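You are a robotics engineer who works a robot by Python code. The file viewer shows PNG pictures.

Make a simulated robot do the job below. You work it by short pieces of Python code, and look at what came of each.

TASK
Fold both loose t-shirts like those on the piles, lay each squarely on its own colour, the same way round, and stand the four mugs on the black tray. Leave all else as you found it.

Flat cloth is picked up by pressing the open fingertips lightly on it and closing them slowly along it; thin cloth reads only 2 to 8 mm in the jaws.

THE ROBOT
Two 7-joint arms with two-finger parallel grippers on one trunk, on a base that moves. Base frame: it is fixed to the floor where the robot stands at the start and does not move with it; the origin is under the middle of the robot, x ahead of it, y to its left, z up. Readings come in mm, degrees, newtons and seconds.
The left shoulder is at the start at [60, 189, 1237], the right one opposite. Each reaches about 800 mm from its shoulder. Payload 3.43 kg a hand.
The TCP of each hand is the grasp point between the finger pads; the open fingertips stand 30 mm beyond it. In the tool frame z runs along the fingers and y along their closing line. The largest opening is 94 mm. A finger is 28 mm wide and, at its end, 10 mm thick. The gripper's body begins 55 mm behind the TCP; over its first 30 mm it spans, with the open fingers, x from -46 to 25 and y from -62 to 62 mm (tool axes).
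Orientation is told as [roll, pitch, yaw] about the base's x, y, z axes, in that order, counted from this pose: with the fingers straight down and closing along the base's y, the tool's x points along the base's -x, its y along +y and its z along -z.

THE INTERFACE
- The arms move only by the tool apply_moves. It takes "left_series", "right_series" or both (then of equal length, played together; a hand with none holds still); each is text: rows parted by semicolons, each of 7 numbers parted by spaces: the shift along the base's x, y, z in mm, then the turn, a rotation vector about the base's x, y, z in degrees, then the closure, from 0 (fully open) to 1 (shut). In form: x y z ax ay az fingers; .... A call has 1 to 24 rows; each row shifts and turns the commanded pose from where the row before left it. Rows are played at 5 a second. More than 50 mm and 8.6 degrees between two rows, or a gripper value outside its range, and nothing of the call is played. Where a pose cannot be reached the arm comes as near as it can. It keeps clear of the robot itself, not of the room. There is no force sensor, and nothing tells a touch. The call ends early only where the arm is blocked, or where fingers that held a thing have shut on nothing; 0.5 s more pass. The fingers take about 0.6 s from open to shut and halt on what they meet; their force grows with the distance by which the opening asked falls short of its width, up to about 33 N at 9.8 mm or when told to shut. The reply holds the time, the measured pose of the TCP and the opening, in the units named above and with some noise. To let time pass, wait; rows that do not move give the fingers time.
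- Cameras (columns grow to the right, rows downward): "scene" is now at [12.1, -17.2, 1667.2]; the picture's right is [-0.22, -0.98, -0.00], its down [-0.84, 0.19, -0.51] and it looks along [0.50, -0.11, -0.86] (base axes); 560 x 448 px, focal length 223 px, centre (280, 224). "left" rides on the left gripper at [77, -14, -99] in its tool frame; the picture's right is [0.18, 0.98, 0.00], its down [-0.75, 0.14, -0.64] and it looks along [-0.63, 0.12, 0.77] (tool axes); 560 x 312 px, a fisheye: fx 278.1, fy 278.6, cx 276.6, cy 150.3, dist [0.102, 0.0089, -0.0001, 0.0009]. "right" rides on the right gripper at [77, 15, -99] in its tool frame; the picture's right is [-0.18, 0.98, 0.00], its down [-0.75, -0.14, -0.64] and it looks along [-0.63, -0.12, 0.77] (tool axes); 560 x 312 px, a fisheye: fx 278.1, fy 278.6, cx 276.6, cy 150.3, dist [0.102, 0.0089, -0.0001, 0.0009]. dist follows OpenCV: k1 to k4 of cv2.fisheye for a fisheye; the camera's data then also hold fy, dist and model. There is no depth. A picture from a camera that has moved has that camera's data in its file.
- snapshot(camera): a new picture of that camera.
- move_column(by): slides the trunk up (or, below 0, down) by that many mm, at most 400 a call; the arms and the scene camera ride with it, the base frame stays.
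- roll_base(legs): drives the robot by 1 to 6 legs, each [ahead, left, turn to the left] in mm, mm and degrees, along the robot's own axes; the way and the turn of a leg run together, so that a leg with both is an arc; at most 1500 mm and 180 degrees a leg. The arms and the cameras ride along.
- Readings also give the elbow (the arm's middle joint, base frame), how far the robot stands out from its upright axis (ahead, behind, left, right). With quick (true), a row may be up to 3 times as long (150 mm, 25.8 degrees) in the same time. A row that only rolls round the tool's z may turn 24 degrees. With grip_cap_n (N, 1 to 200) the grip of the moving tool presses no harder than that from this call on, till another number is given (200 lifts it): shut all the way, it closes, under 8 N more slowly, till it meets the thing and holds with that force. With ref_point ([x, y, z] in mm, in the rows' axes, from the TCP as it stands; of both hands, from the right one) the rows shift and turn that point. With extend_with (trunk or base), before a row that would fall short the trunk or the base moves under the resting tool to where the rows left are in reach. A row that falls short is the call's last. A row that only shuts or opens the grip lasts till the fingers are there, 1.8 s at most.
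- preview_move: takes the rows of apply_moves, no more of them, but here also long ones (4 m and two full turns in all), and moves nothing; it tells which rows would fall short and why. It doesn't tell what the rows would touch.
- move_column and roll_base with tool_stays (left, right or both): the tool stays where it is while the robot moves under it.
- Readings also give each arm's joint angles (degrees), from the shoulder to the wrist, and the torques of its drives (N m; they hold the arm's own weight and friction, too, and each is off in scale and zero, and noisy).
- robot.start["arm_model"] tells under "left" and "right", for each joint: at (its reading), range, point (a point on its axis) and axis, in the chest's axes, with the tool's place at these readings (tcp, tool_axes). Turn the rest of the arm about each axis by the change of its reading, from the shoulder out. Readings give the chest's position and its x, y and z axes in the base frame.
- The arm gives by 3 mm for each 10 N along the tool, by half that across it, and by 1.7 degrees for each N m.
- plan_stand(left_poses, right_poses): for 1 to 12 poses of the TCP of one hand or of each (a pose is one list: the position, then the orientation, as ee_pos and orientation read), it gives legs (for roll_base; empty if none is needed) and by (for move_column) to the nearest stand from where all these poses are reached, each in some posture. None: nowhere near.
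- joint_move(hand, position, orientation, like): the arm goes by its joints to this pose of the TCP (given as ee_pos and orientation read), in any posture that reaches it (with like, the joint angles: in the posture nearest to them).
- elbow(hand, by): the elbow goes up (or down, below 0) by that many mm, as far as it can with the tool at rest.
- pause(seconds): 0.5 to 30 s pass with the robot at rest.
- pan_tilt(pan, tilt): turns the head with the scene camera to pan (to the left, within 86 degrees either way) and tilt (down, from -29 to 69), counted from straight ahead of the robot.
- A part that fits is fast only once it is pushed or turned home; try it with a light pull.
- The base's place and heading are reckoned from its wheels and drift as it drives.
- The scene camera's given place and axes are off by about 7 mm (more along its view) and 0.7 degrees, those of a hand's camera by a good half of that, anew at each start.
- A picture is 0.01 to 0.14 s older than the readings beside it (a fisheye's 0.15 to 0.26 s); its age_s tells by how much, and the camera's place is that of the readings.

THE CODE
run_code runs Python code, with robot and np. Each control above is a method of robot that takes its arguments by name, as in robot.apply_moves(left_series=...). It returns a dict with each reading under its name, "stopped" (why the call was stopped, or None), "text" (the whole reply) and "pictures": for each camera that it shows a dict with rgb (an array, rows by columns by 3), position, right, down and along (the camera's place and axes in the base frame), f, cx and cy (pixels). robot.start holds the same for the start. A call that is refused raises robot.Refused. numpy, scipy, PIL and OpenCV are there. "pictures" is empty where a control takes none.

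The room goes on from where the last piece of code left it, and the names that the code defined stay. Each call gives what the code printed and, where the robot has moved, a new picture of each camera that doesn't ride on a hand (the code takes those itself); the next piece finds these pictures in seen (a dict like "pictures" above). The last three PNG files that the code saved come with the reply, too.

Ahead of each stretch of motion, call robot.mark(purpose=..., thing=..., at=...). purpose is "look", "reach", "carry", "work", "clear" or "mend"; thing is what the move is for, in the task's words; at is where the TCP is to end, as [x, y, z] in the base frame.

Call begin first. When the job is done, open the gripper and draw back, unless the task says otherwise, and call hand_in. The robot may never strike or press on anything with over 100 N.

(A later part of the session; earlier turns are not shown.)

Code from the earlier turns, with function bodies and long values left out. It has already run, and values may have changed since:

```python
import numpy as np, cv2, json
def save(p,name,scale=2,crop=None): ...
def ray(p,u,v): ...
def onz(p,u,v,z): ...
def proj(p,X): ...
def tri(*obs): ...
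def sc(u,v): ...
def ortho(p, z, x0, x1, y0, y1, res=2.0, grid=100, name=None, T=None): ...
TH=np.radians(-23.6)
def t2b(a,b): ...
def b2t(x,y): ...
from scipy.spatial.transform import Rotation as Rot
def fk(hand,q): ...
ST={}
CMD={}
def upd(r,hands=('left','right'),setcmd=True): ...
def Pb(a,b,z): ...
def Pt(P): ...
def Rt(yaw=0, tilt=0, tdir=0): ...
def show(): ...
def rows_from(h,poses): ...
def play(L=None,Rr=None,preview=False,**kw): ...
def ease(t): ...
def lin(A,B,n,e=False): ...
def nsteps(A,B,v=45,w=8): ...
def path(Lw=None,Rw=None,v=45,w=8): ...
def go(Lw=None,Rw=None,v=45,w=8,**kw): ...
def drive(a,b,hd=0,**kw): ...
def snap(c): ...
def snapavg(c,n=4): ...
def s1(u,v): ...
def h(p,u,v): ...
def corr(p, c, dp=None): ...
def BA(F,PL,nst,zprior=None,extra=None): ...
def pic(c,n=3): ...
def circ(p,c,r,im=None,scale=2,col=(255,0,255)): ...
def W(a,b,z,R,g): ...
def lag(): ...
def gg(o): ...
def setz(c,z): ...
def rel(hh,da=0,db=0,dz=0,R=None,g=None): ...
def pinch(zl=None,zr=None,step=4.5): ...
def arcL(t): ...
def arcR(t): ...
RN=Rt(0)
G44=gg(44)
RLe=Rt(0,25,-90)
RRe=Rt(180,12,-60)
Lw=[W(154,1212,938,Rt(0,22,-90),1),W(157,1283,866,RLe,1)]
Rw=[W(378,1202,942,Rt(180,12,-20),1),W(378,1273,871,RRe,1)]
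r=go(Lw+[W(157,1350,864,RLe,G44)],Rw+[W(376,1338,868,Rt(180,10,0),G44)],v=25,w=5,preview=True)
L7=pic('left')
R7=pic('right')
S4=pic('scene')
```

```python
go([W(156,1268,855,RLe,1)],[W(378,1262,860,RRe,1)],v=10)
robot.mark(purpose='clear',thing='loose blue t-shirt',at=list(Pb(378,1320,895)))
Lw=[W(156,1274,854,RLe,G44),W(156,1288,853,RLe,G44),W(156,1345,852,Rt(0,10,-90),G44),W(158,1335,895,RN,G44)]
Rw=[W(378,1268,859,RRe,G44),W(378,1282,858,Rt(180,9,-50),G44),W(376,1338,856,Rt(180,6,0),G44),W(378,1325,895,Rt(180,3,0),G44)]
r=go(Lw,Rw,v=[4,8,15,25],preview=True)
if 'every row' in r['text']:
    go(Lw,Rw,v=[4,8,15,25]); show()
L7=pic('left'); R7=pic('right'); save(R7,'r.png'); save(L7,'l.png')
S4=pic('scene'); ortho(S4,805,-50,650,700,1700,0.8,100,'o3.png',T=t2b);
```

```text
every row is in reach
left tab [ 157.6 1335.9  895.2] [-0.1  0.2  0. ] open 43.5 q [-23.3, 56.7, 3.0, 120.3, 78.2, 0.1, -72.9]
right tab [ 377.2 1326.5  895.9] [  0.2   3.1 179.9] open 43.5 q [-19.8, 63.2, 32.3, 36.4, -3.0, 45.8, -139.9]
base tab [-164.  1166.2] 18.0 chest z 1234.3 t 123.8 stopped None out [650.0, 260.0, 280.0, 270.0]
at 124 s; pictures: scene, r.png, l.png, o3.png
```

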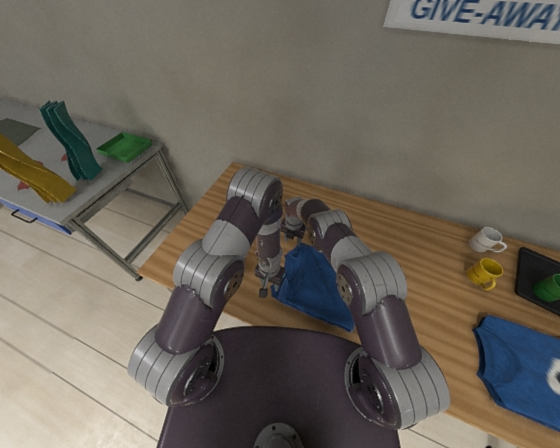

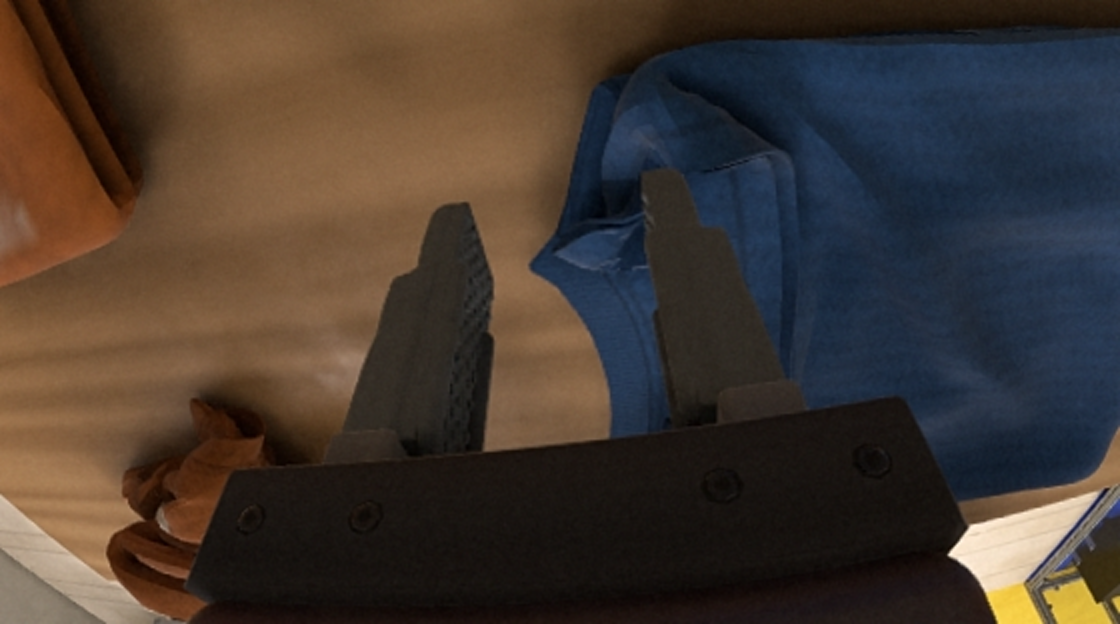

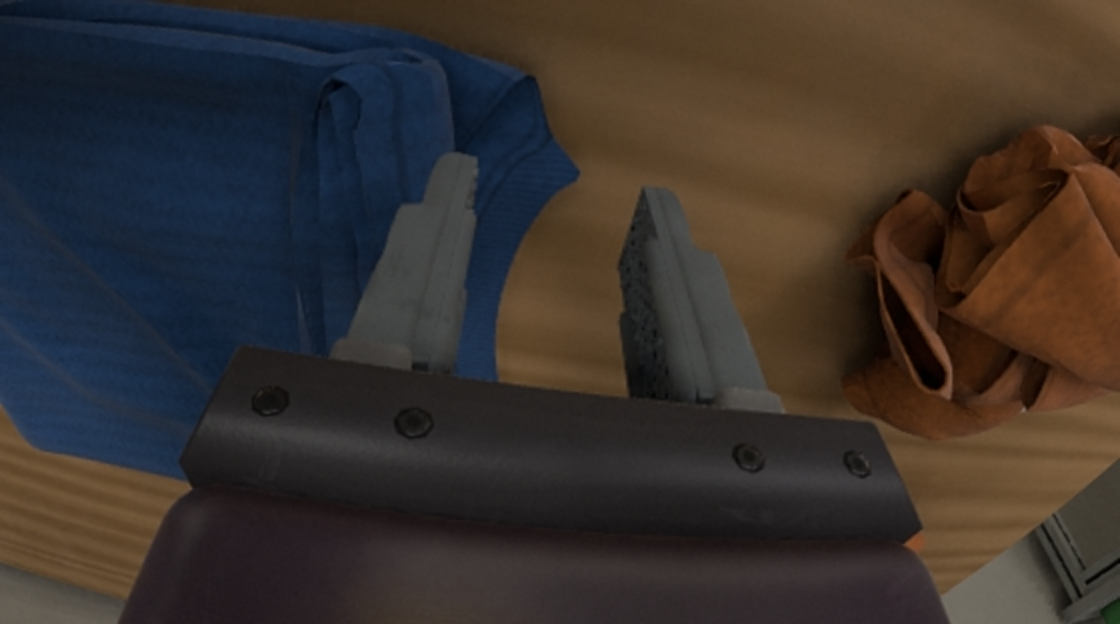

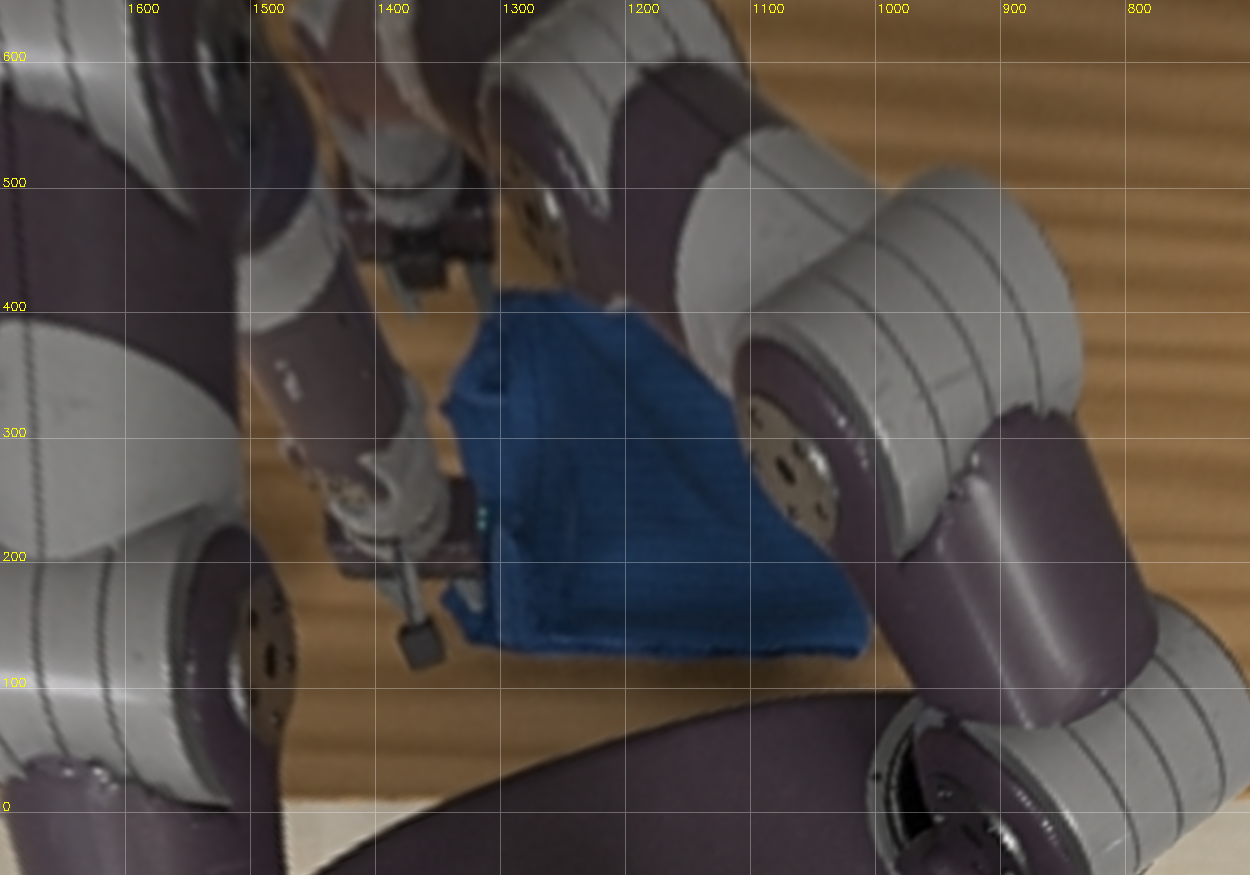

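```python
G80=gg(80)
robot.mark(purpose='reach',thing='folded blue t-shirt',at=list(Pb(335,1215,845)))
drive(-240,1130,0); show()
Lw=[W(230,1275,900,Rt(-50),G80),W(330,1212,875,Rt(-105),G80)]
Rw=[W(265,1015,900,Rt(130),G80),W(198,1058,875,Rt(75),G80)]
r=go(Lw,Rw,preview=True)
if 'every row' in r['text']:
    go(Lw,Rw); show()
L7=pic('left'); R7=pic('right'); save(R7,'r.png'); save(L7,'l.png')
S4=pic('scene'); ortho(S4,815,-50,650,700,1700,0.8,100,'o3.png',T=t2b);
```

```text
left tab [ 117.4 1191.8  895.3] [ -0.2   0.2 -18.3] open 43.5 q [-23.3, 57.1, 2.4, 120.6, 78.1, 0.1, -72.9]
right tab [ 323.1 1113.6  895.2] [  0.2   3.1 161.6] open 43.5 q [-19.8, 63.5, 32.1, 36.2, -3.0, 45.9, -139.9]
base tab [-240.5 1130.4] -0.1 chest z 1234.2 t 125.8 stopped None out [650.0, 260.0, 280.0, 270.0]
every row is in reach
left tab [ 328.9 1211.8  873.9] [-1.000e-01  0.000e+00 -1.049e+02] open 79.5 q [-11.9, 86.5, -16.8, 71.0, 0.0, 39.3, -92.8]
right tab [ 197.9 1058.4  874.5] [-0.2  0.2 75. ] open 79.5 q [-17.5, 38.1, 55.6, 62.9, -0.8, 23.2, -57.0]
base tab [-240.4 1130.4] -0.1 chest z 1235.2 t 128.8 stopped None out [620.0, 260.0, 270.0, 270.0]
at 129 s; pictures: scene, r.png, l.png, o3.png
```

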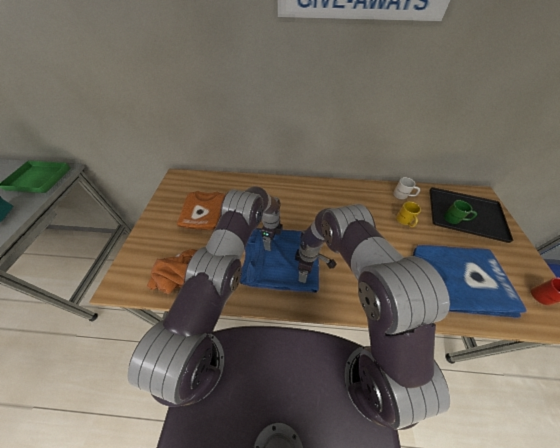

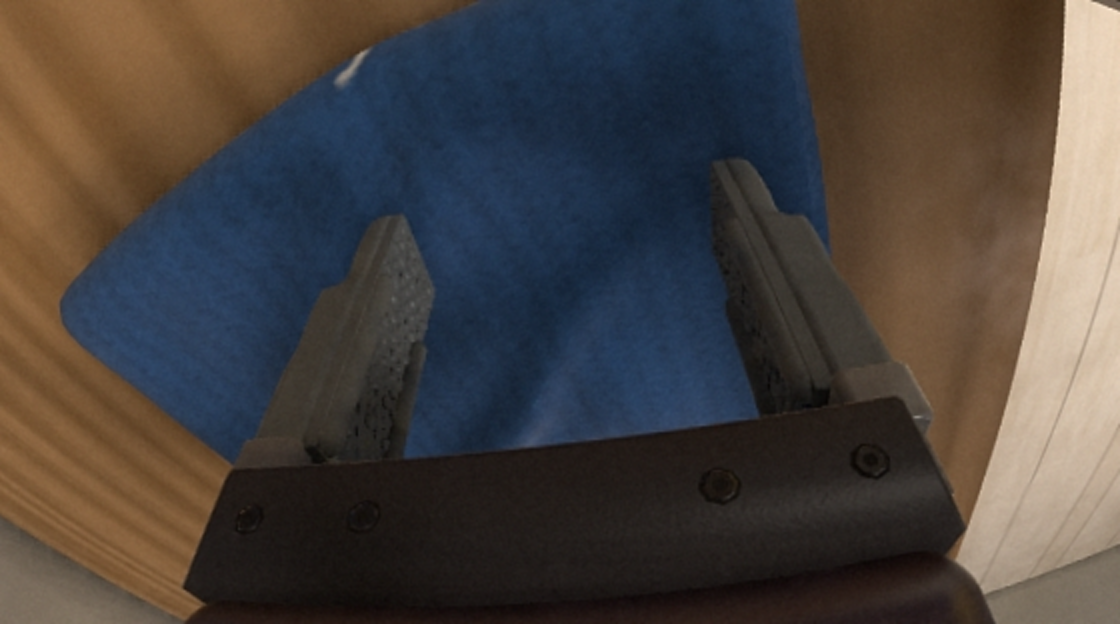

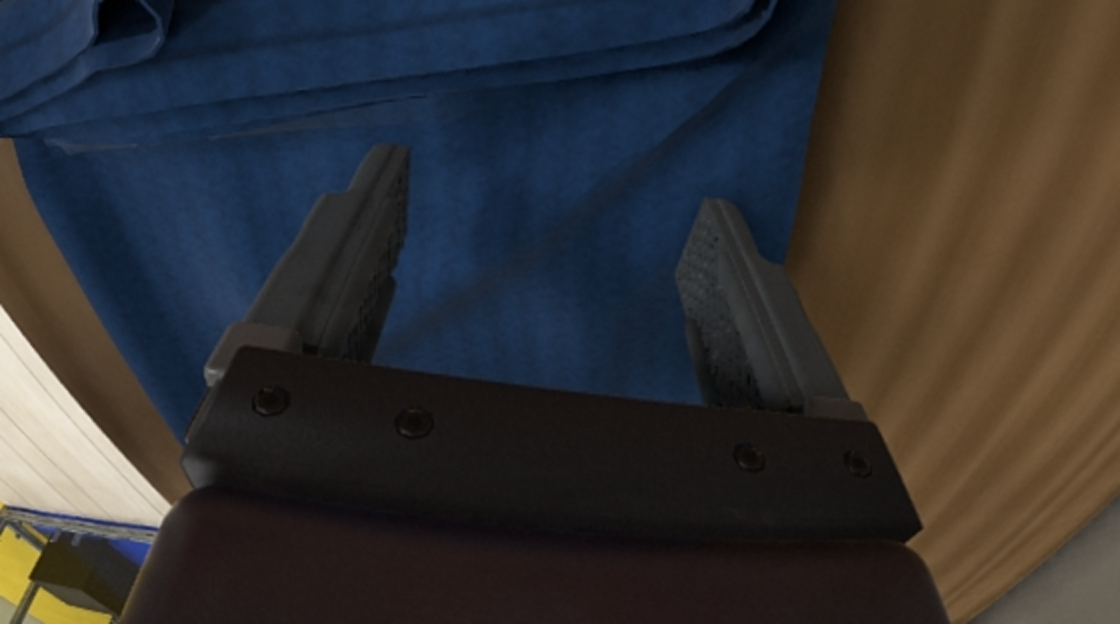

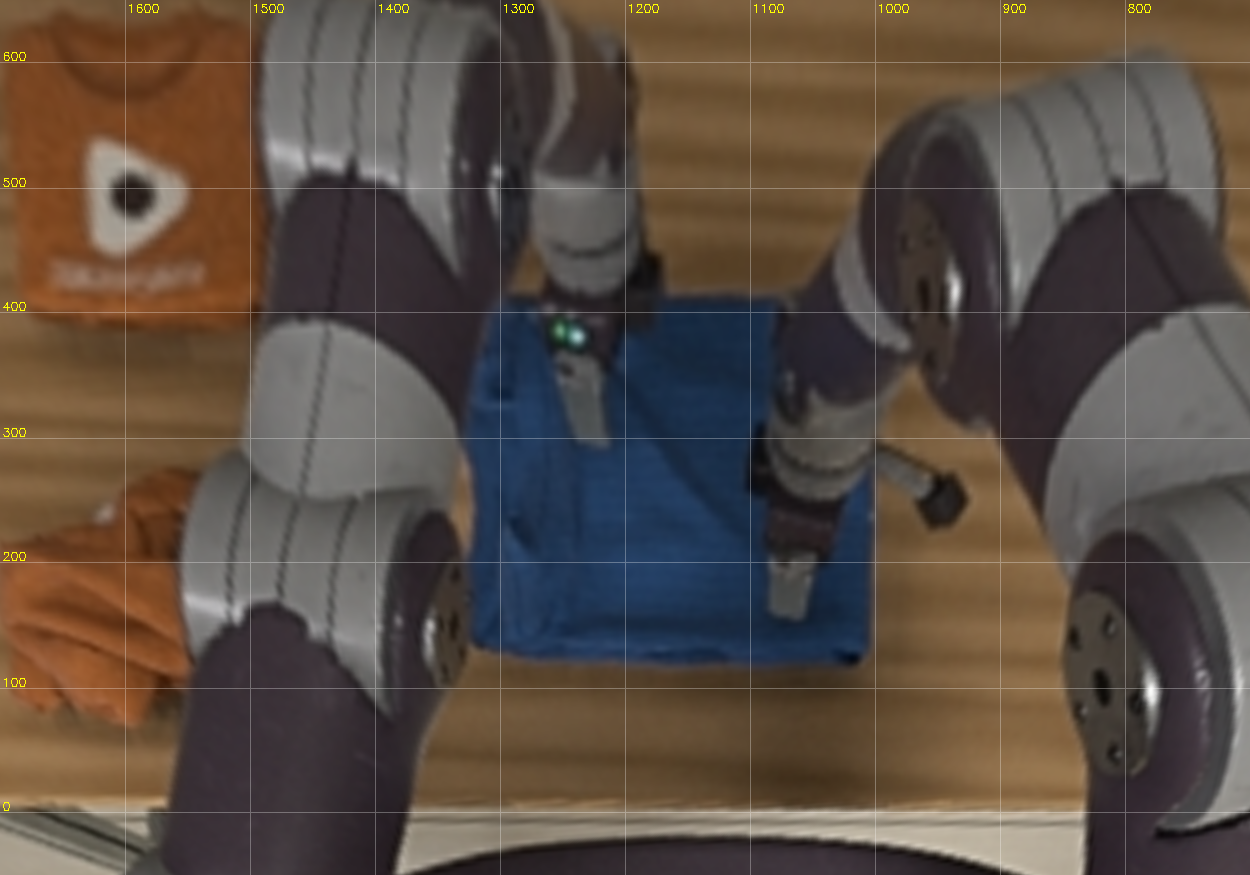

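```python
robot.mark(purpose='mend',thing='hem of the blue t-shirt',at=list(Pb(268,1340,852)))
RPl=Rt(-90,22,90); RPr=Rt(75,12,75)
Lw=[W(268,1196,872,RPl,0),W(268,1198,848,RPl,0)]
Rw=[W(198,1052,858,RPr,G80),W(198,1052,843,RPr,G80)]
r=go(Lw+[W(268,1340,850,RPl,0)],Rw+[Rw[-1]],v=[30,8],preview=True)
if 'every row' in r['text']:
    go(Lw,Rw,v=[30,8]); show(); lag()
L7=pic('left'); R7=pic('right'); save(R7,'r.png'); save(L7,'l.png')
```

```text
Traceback (most recent call last):
  File "code40", line 6, in <module>
    r=go(Lw+[W(268,1340,850,RPl,0)],Rw+[Rw[-1]],v=[30,8],preview=True)
  File "code7", line 65, in go
    def go(Lw=None,Rw=None,v=45,w=8,**kw): return play(*path(Lw,Rw,v,w),**kw)
                                                        ~~~~^^^^^^^^^^^
  File "code7", line 62, in path
    n=max(nsteps(cur[h],ws[h][i],vs[i],w) for h in ws)
  File "code7", line 62, in <genexpr>
    n=max(nsteps(cur[h],ws[h][i],vs[i],w) for h in ws)
                                 ~~^^^
IndexError: list index out of range
at 129 s; pictures: none, as the robot has not moved
```

```python
r=go(Lw+[W(268,1340,850,RPl,0)],Rw+[Rw[-1]],preview=True)
if 'every row' in r['text']:
    go(Lw,Rw,v=[30,8]); show(); lag()
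L7=pic('left'); R7=pic('right'); save(R7,'r.png'); save(L7,'l.png')
```

```text
every row is in reach
left tab [ 268.  1198.2  847.6] [ -0.2  21.9 -90.1] open 93.4 q [-23.8, 87.0, -13.0, 75.4, -29.5, 43.8, -42.3]
right tab [ 198.3 1051.3  844.3] [  0.3 -11.8  75.1] open 79.5 q [-10.7, 38.1, 67.2, 53.2, 33.8, 19.6, -96.4]
base tab [-240.4 1130.4] -0.1 chest z 1235.0 t 131.6 stopped None out [570.0, 260.0, 280.0, 270.0]
left lag [ 0.   0.2 -0.4] tq [0.85, -24.58, -10.61, -1.88, 0.05, 0.44, 0.09]
right lag [ 0.3 -0.7  1.3] tq [-0.23, -12.85, -6.71, -2.46, -0.04, -0.14, -0.05]
at 132 s; pictures: scene, r.png, l.png
```

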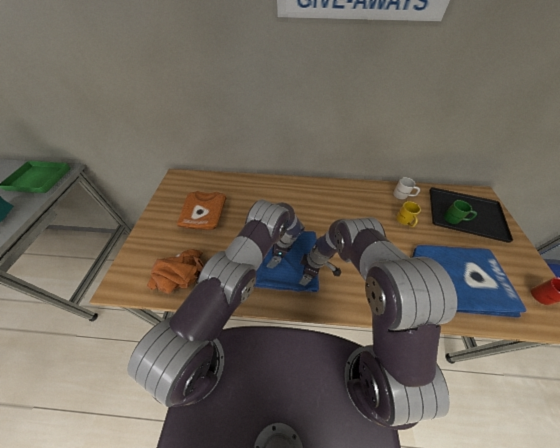

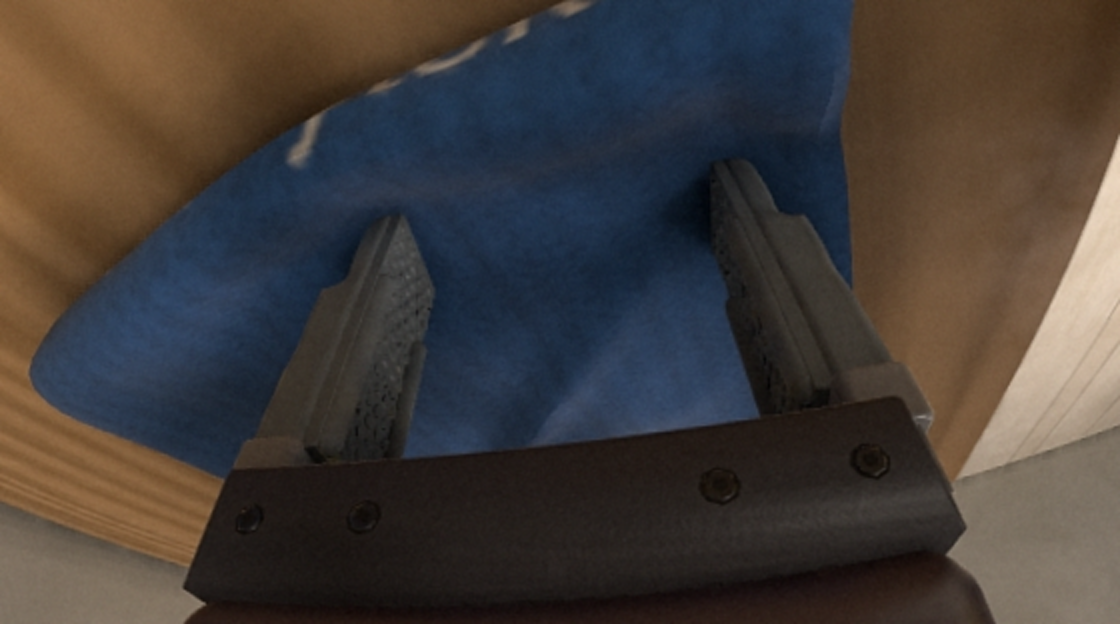

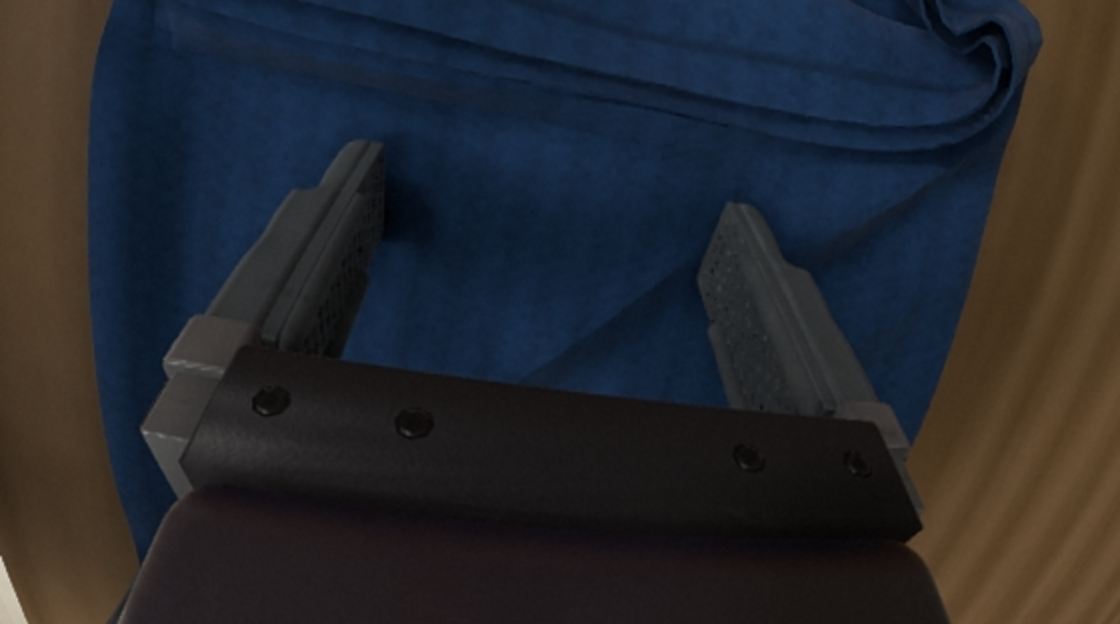

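```python
go([W(268,1255,848,RPl,0),W(268,1345,850,RPl,0),W(268,1350,880,Rt(-95,12,90),0)],v=[15,18,20]); show(); lag()
L7=pic('left'); R7=pic('right'); save(R7,'r.png'); save(L7,'l.png')
S4=pic('scene'); ortho(S4,815,-50,650,700,1700,0.8,100,'o3.png',T=t2b);
```

```text
left tab [ 268.7 1351.6  879.4] [ -1.1  12.  -95. ] open 93.4 q [-1.3, 73.2, -8.5, 92.6, -28.8, 25.7, -67.1]
right tab [ 198.4 1051.8  844.1] [  0.3 -11.8  75.1] open 79.5 q [-10.7, 38.1, 67.3, 53.2, 33.8, 19.6, -96.4]
base tab [-240.4 1130.4] -0.1 chest z 1235.1 t 134.4 stopped None out [570.0, 260.0, 300.0, 260.0]
left lag [ 0.7  1.6 -0.6] tq [0.56, -23.39, -9.99, -1.56, 0.24, 0.26, 0.09]
right lag [ 0.4 -0.2  1.1] tq [-0.48, -13.49, -6.45, -2.34, -0.02, -0.1, 0.09]
at 134 s; pictures: scene, r.png, l.png, o3.png
```

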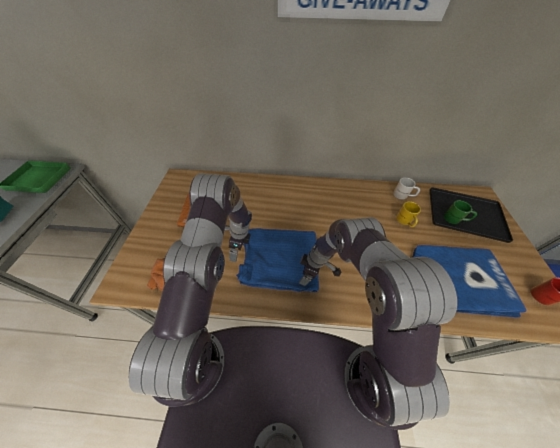

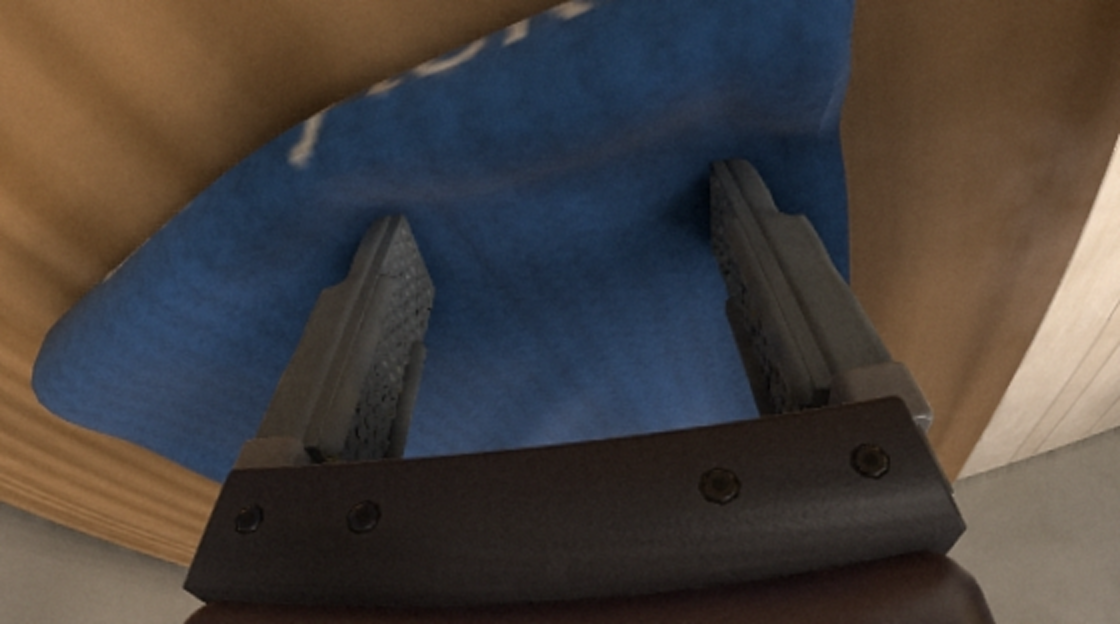

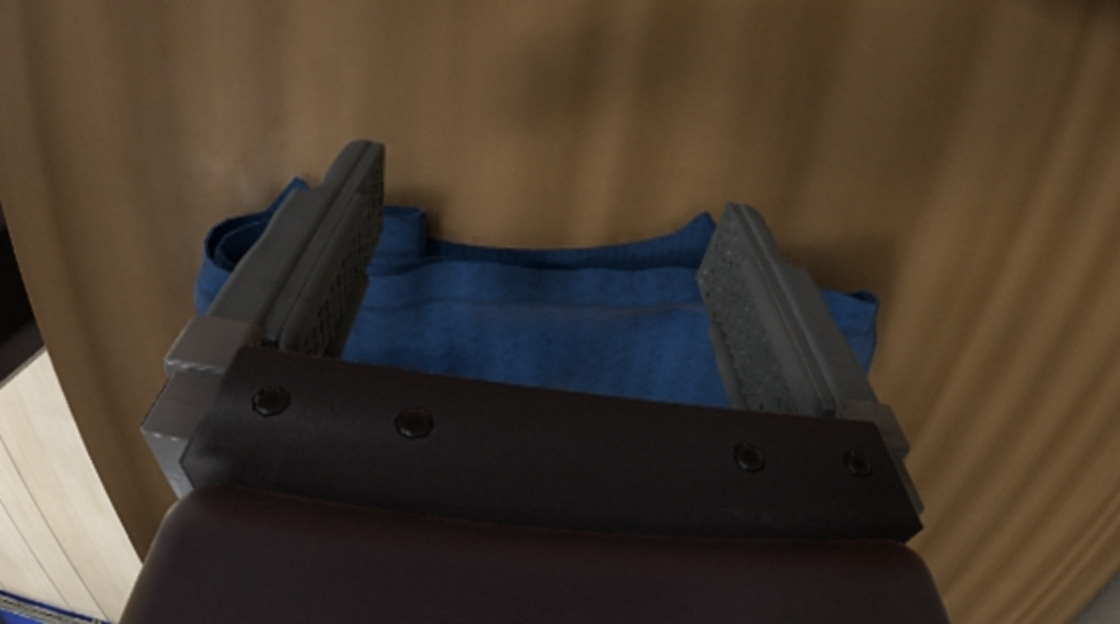

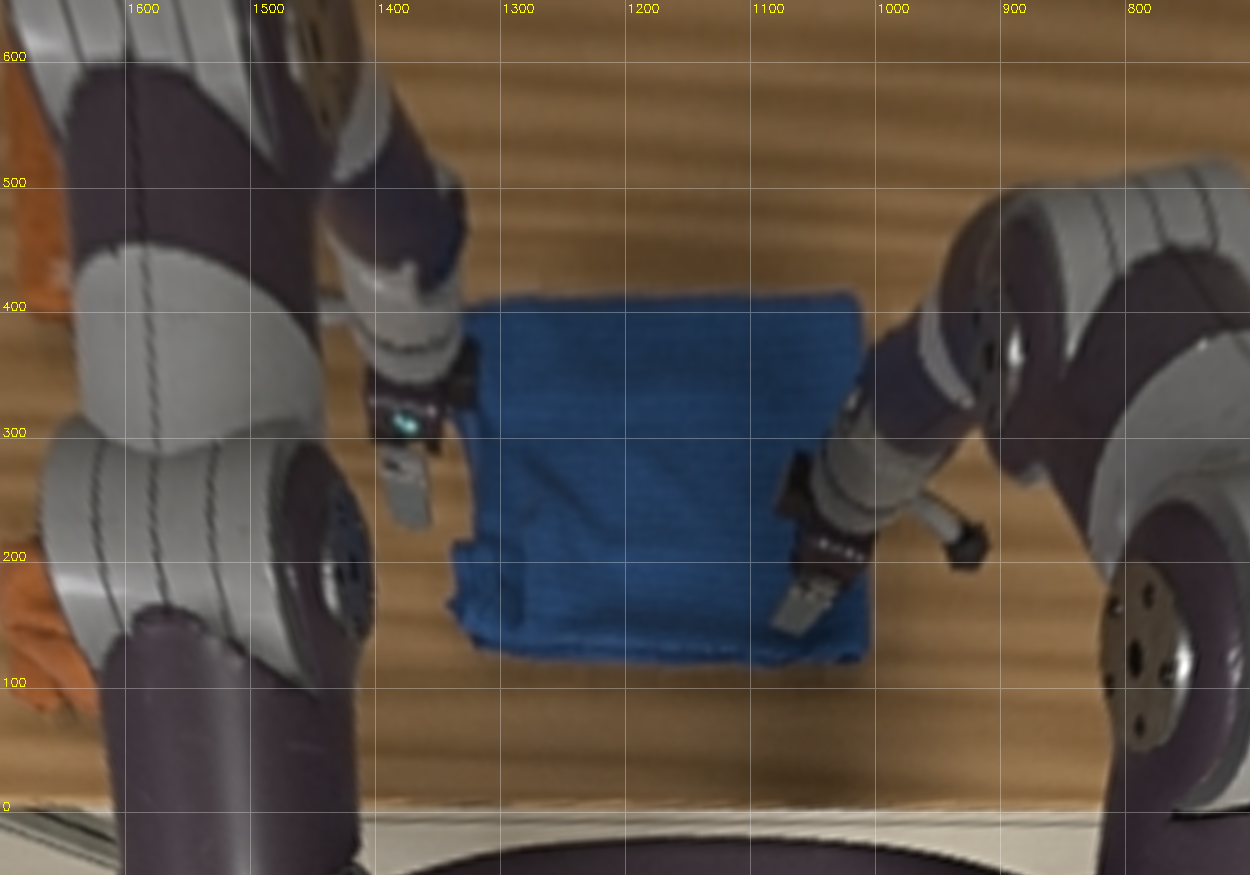

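```python
robot.mark(purpose='reach',thing='folded blue t-shirt',at=list(Pb(330,1215,845)))
RLp=Rt(-105)
go([W(330,1218,872,RLp,G80),W(330,1218,843,RLp,G80)],v=[45,8]); lag()
for _ in range(3):
    if ST['left_ee_pos'][2]-CMD['left'][0][2]>0.9: break
    play([rel('left',0,0,-2)]); lag()
def rigid(h0,c0,c1,ang,t):
    # h0: pose, turned by ang*t about c0 and shifted toward c1 (table frame)
    p=Pt(h0[0]); th=np.radians(ang*t); d=p[:2]-np.array(c0); c=np.array(c0)+(np.array(c1)-np.array(c0))*t
    q=c+np.array([np.cos(th)*d[0]-np.sin(th)*d[1],np.sin(th)*d[0]+np.cos(th)*d[1]])
    return W(q[0],q[1],p[2],Rot.from_rotvec([0,0,th])*h0[1],h0[2])
HL,HR=list(CMD['left']),list(CMD['right']); c0=(265,1170); c1=(104,1100)
ts=np.arange(1,21)/20
Ls=[rigid(HL,c0,c1,90,t) for t in ts]; Rs=[rigid(HR,c0,c1,90,t) for t in ts]
r=play(Ls,Rs,preview=True)
if 'every row' in r['text']:
    robot.mark(purpose='work',thing='folded blue t-shirt',at=list(Ls[-1][0]))
    play(Ls[:6],Rs[:6]); show(); lag()
L7=pic('left'); R7=pic('right'); save(R7,'r.png'); save(L7,'l.png')
S4=pic('scene'); ortho(S4,815,-100,600,700,1700,0.8,100,'o3.png',T=t2b);
```

```text
left lag [0.3 0.9 0.3] tq [0.55, -24.64, -10.74, -2.17, 0.21, 0.21, 0.16]
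right lag [ 0.2 -0.5  1.2] tq [-0.25, -12.56, -6.51, -2.54, -0.05, -0.1, -0.03]
left lag [0.4 0.4 0.5] tq [0.73, -24.73, -10.12, -1.83, 0.26, 0.04, 0.15]
right lag [ 0.2 -0.4  1.2] tq [0.04, -12.96, -6.85, -2.55, -0.05, -0.03, 0.01]
left lag [0.8 0.2 1.4] tq [0.47, -22.6, -9.48, -1.99, 0.27, -0.02, 0.15]
right lag [ 0.2 -0.4  1.3] tq [0.18, -12.54, -6.58, -2.11, -0.1, 0.0, 0.0]
every row is in reach
left tab [ 254.2 1221.9  840. ] [  0.5  -0.3 -78.2] open 80.3 q [-12.6, 76.3, -4.1, 88.0, 0.2, 19.2, -65.6]
right tab [ 209.6 1013.2  844.1] [  0.2 -12.2 101.6] open 79.5 q [-4.3, 42.2, 65.2, 46.4, 24.4, 30.2, -119.2]
base tab [-240.4 1130.4] -0.1 chest z 1235.3 t 138.9 stopped None out [550.0, 260.0, 270.0, 260.0]
left lag [1.3 0.7 1. ] tq [0.94, -20.25, -7.68, -0.2, 0.46, 0.52, 0.11]
right lag [-1.  -0.2  1.1] tq [0.35, -14.24, -6.76, -2.6, -0.15, -0.18, -0.06]
at 139 s; pictures: scene, r.png, l.png, o3.png
```

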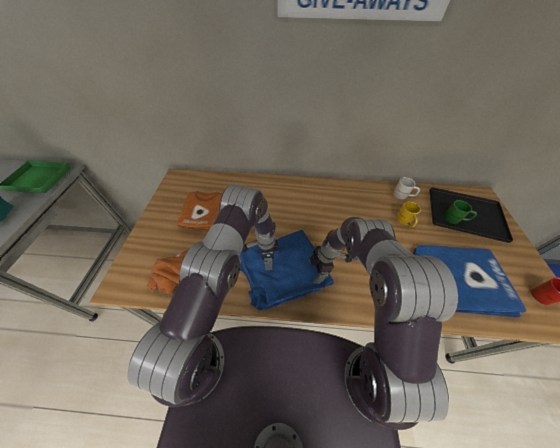

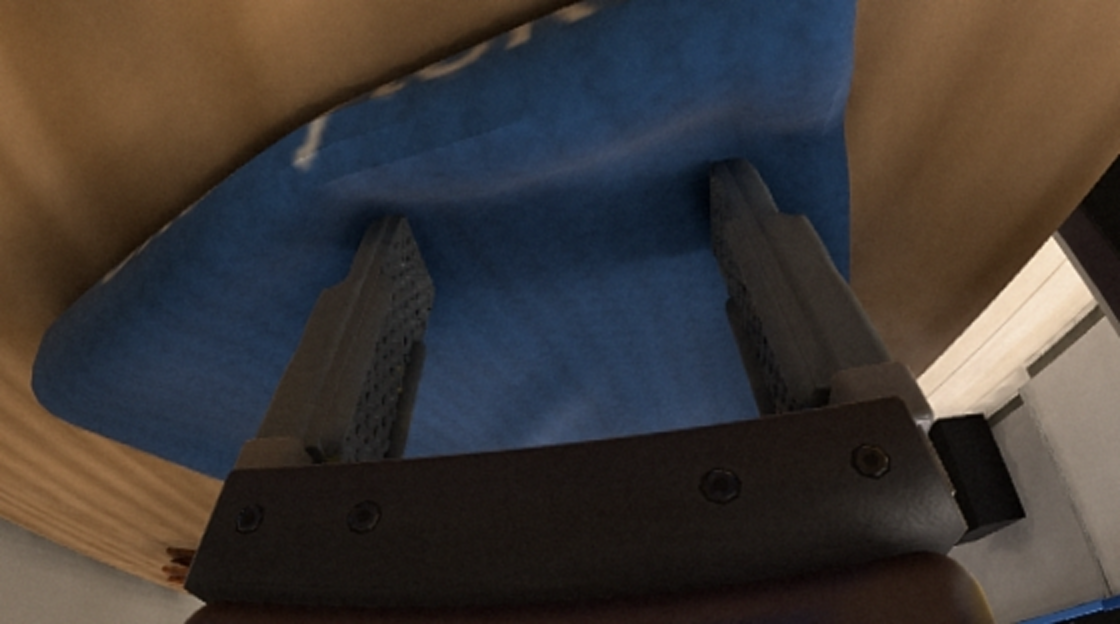

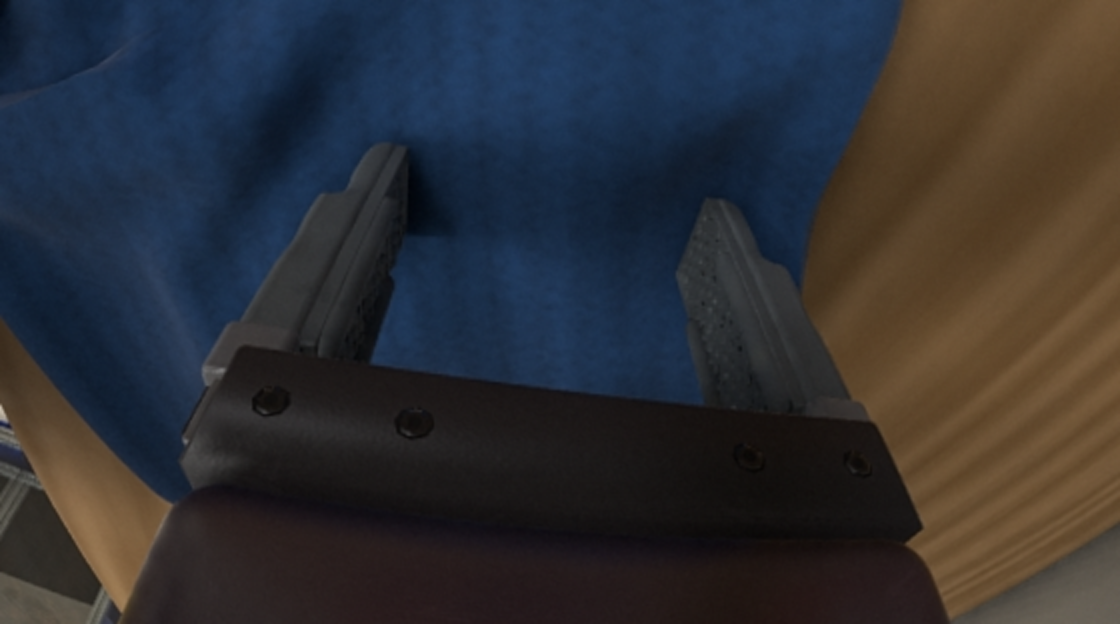

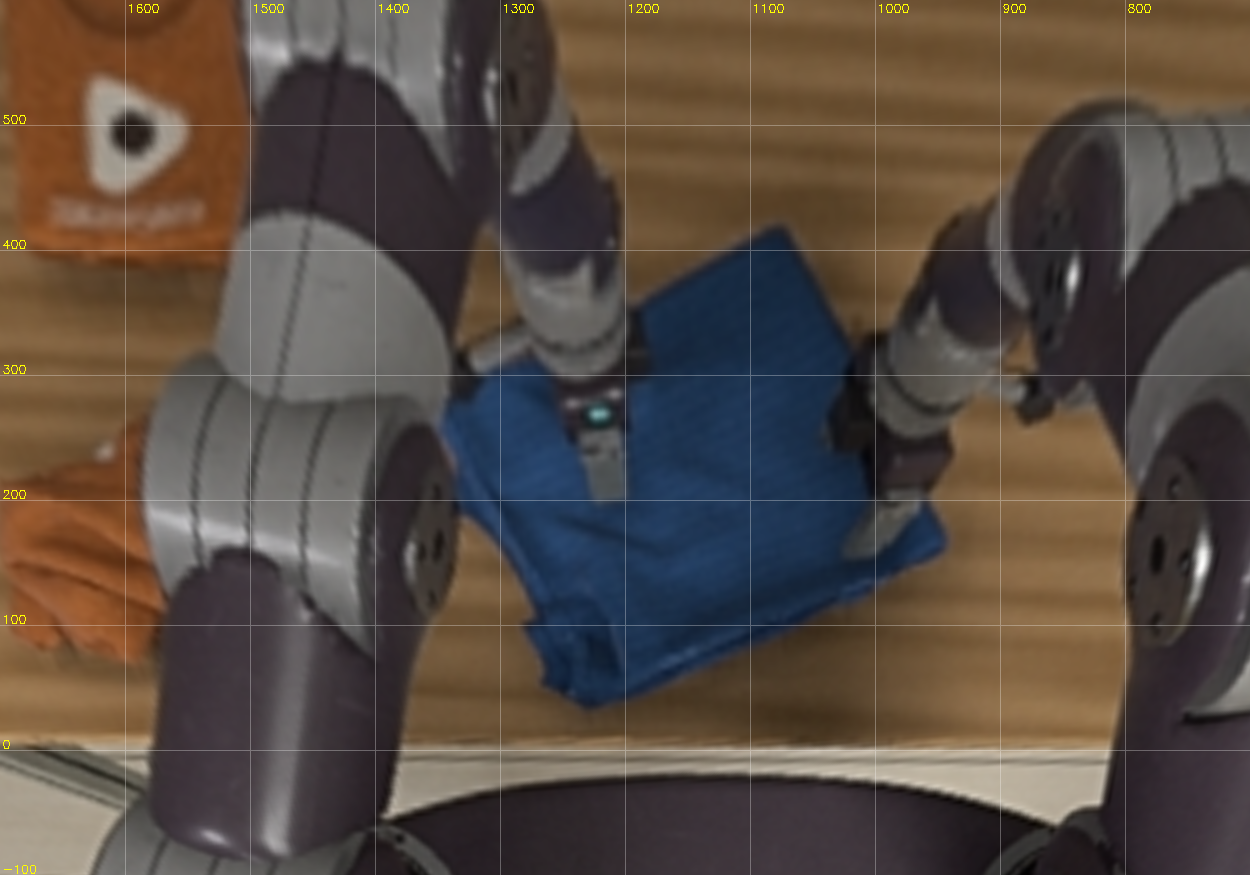

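```python
play(Ls[6:],Rs[6:]); show(); lag()
L7=pic('left'); R7=pic('right'); save(R7,'r.png'); save(L7,'l.png')
S4=pic('scene'); ortho(S4,815,-100,600,700,1700,0.8,100,'o3.png',T=t2b);
```

```text
left tab [  57.1 1164.9  840.1] [  0.   -0.1 -15.1] open 80.3 q [-33.3, 62.2, 12.6, 117.1, 0.6, -12.1, 17.8]
right tab [ 221.7 1032.1  844.2] [  0.3 -12.  165. ] open 79.8 q [-10.4, 53.1, 54.9, 37.6, 6.7, 45.6, -159.9]
base tab [-240.4 1130.4] -0.1 chest z 1235.3 t 142.6 stopped None out [580.0, 260.0, 280.0, 270.0]
left lag [ 1.1 -0.1  1.1] tq [0.32, -17.25, -5.3, 1.87, 0.17, 0.2, 0.14]
right lag [-0.3 -0.9  1.2] tq [-0.47, -15.91, -6.99, -3.26, 0.21, -0.08, 0.03]
at 143 s; pictures: scene, r.png, l.png, o3.png
```

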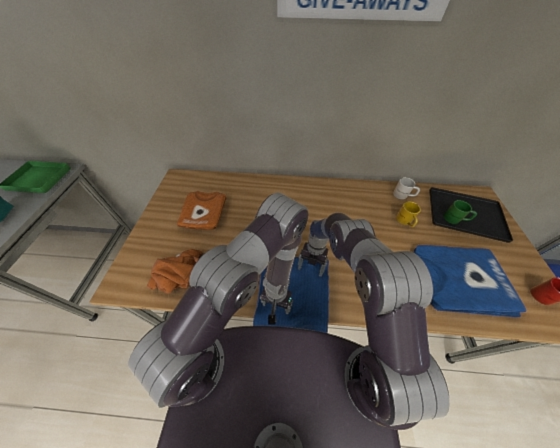

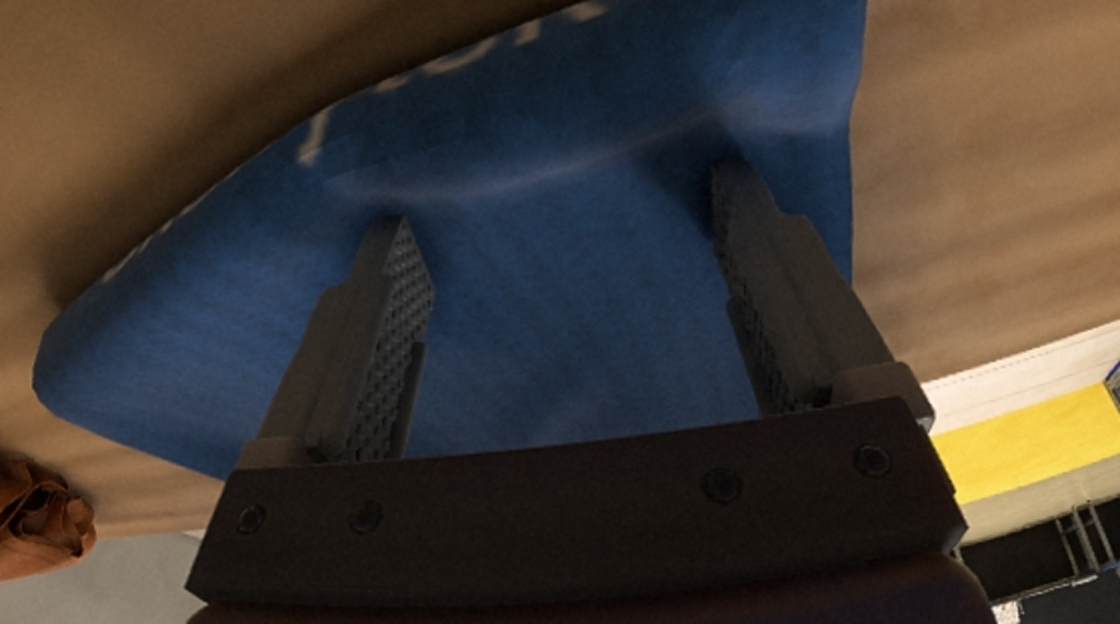

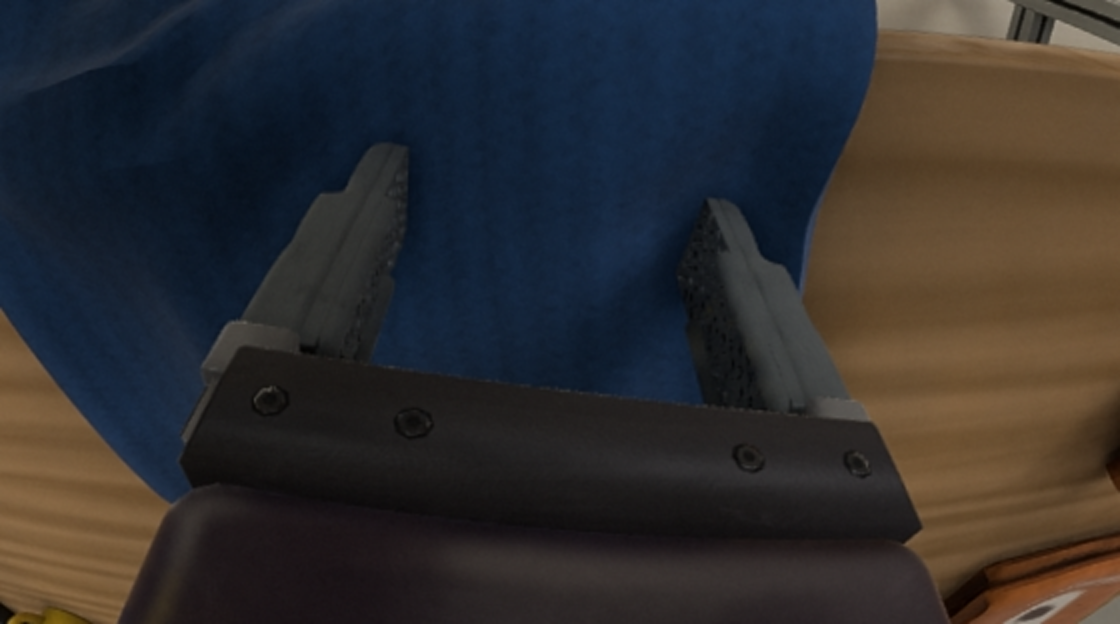

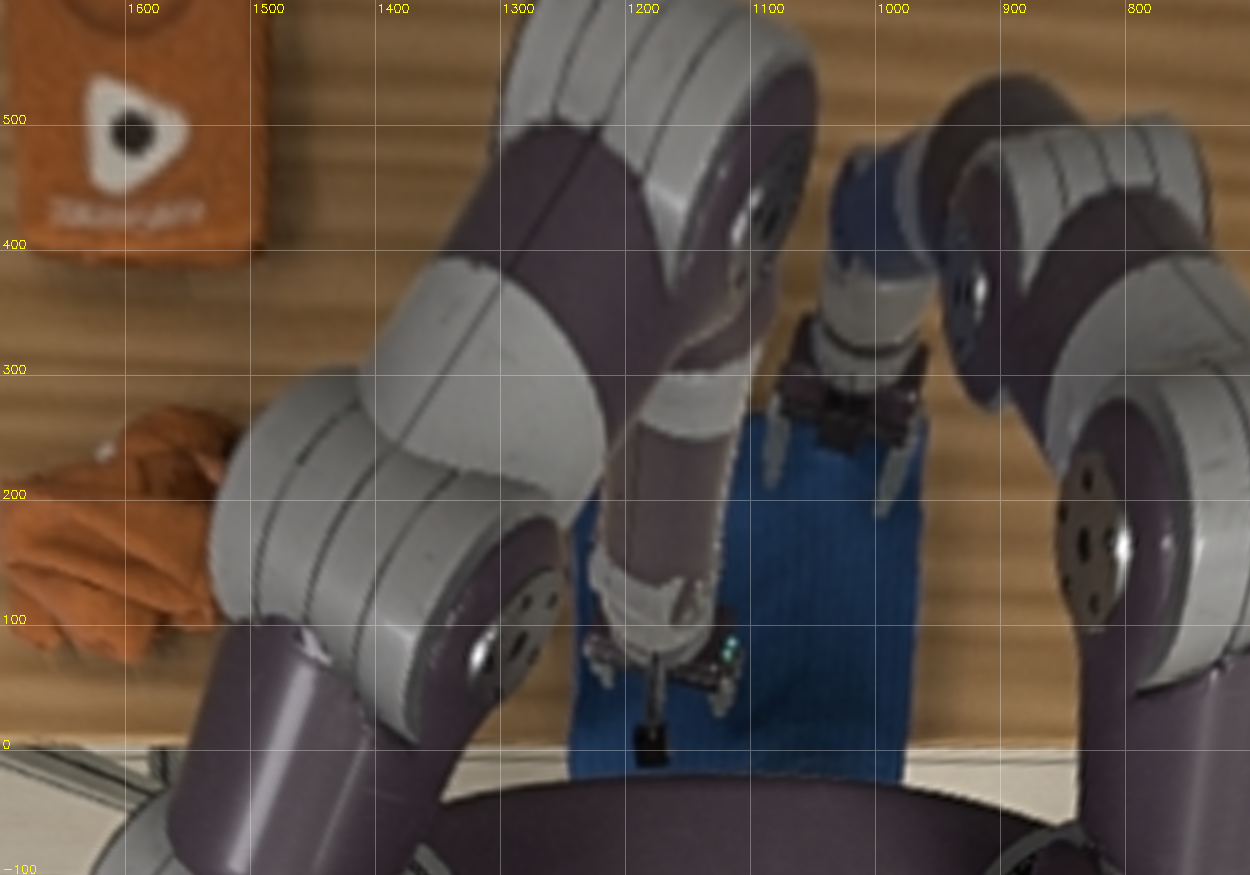

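```python
def shoulder(hh):
    x,y,hd=ST['robot x, y, heading']; c=np.array(ST['chest position']); t=np.radians(hd); sy=190 if hh=='left' else -187.7
    return Pt(c+np.array([58.4*np.cos(t)-sy*np.sin(t),58.4*np.sin(t)+sy*np.cos(t),0]))
def inplane(hh,a,b,z,tilt,g,roll=None):
    sh=shoulder(hh); az=np.degrees(np.arctan2(b-sh[1],a-sh[0]))
    if roll is None: roll=-90 if hh=='left' else 90
    return W(a,b,z,Rt(az+roll,tilt,az),g)
robot.mark(purpose='reach',thing='folded blue t-shirt',at=list(Pb(-35,1212,812)))
go([rel('left',0,0,25),W(70,1230,915,Rt(-40),G80)],[rel('right',0,0,25),W(200,1020,915,Rt(140),G80)],v=[25,45])
drive(-590,1110,0); show()
S5=pic('scene'); ortho(S5,812,-200,500,700,1500,0.8,100,'o3.png',T=t2b);
def il(t): return inplane('left',-280+150*t,1215,915-95*t,84*t,G80)
def ir(t): return inplane('right',-150+20*t,1005,915-95*t,84*t,G80)
ts=np.linspace(0,1,13)
Lw=[il(t) for t in ts];Rw=[ir(t) for t in ts]
r=go(Lw,Rw,preview=True)
```

```text
left tab [-284.2 1212.7  915.3] [ -0.2  -0.1 -39.8] open 80.3 q [-19.5, 47.3, 12.3, 129.3, -1.1, -9.0, -19.3]
right tab [-153.6 1002.1  915.6] [-2.000e-01 -1.000e-01  1.403e+02] open 79.5 q [-11.6, 23.7, 69.3, 57.0, 0.4, 29.9, -129.0]
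base tab [-595.3 1111.3] 0.1 chest z 1235.1 t 147.3 stopped None out [510.0, 260.0, 270.0, 270.0]
every row is in reach
at 147 s; pictures: scene, o3.png
```

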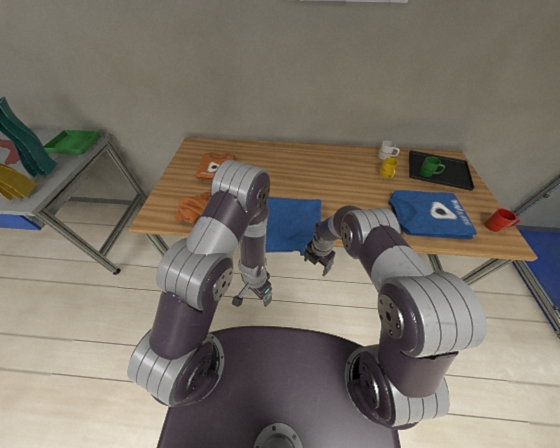

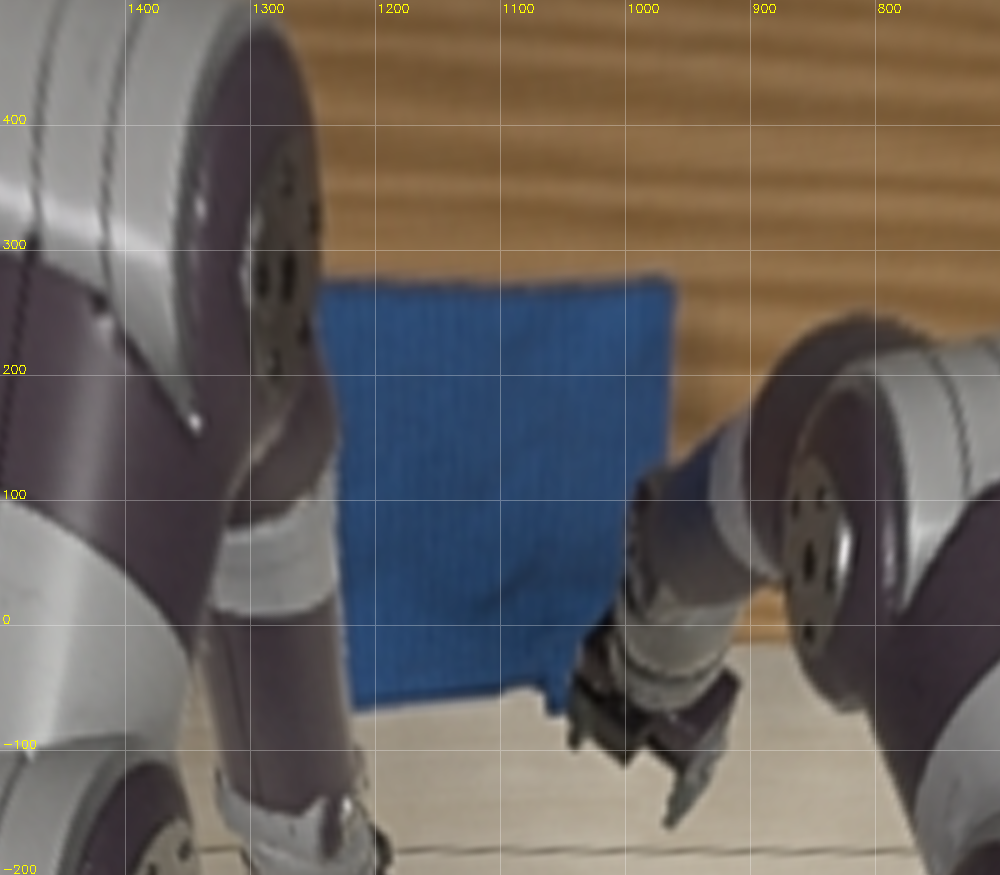

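```python
def il(t): return inplane('left',-280+140*t,1215,915-100*t,84*t,G80,roll=-20-70*min(1,t*1.3))
def ir(t): return inplane('right',-153+13*t,1005,915-100*t,84*t,G80,roll=127-37*min(1,t*1.3))
ts=np.linspace(0,1,13)[1:]
Lw=[il(t) for t in ts];Rw=[ir(t) for t in ts]
r=go(Lw,Rw,preview=True)
if 'every row' in r['text']: go(Lw,Rw); show()
L8=pic('left'); R8=pic('right'); save(R8,'r.png'); save(L8,'l.png')
S5=pic('scene'); ortho(S5,812,-200,500,700,1500,0.8,100,'o3.png',T=t2b);
```

```text
every row is in reach
left tab [-140.2 1215.4  814.3] [  84.     0.3 -102.3] open 80.3 q [-12.5, 93.7, 32.3, 76.0, 0.1, -106.1, -90.3]
right tab [-139.9 1005.9  814.8] [-84.3  -0.2 101.6] open 79.5 q [-12.1, 77.4, 76.2, 33.3, 0.6, -91.2, -89.8]
base tab [-595.2 1111.4] 0.1 chest z 1231.4 t 151.9 stopped None out [490.0, 260.0, 270.0, 270.0]
at 152 s; pictures: scene, r.png, l.png, o3.png
```

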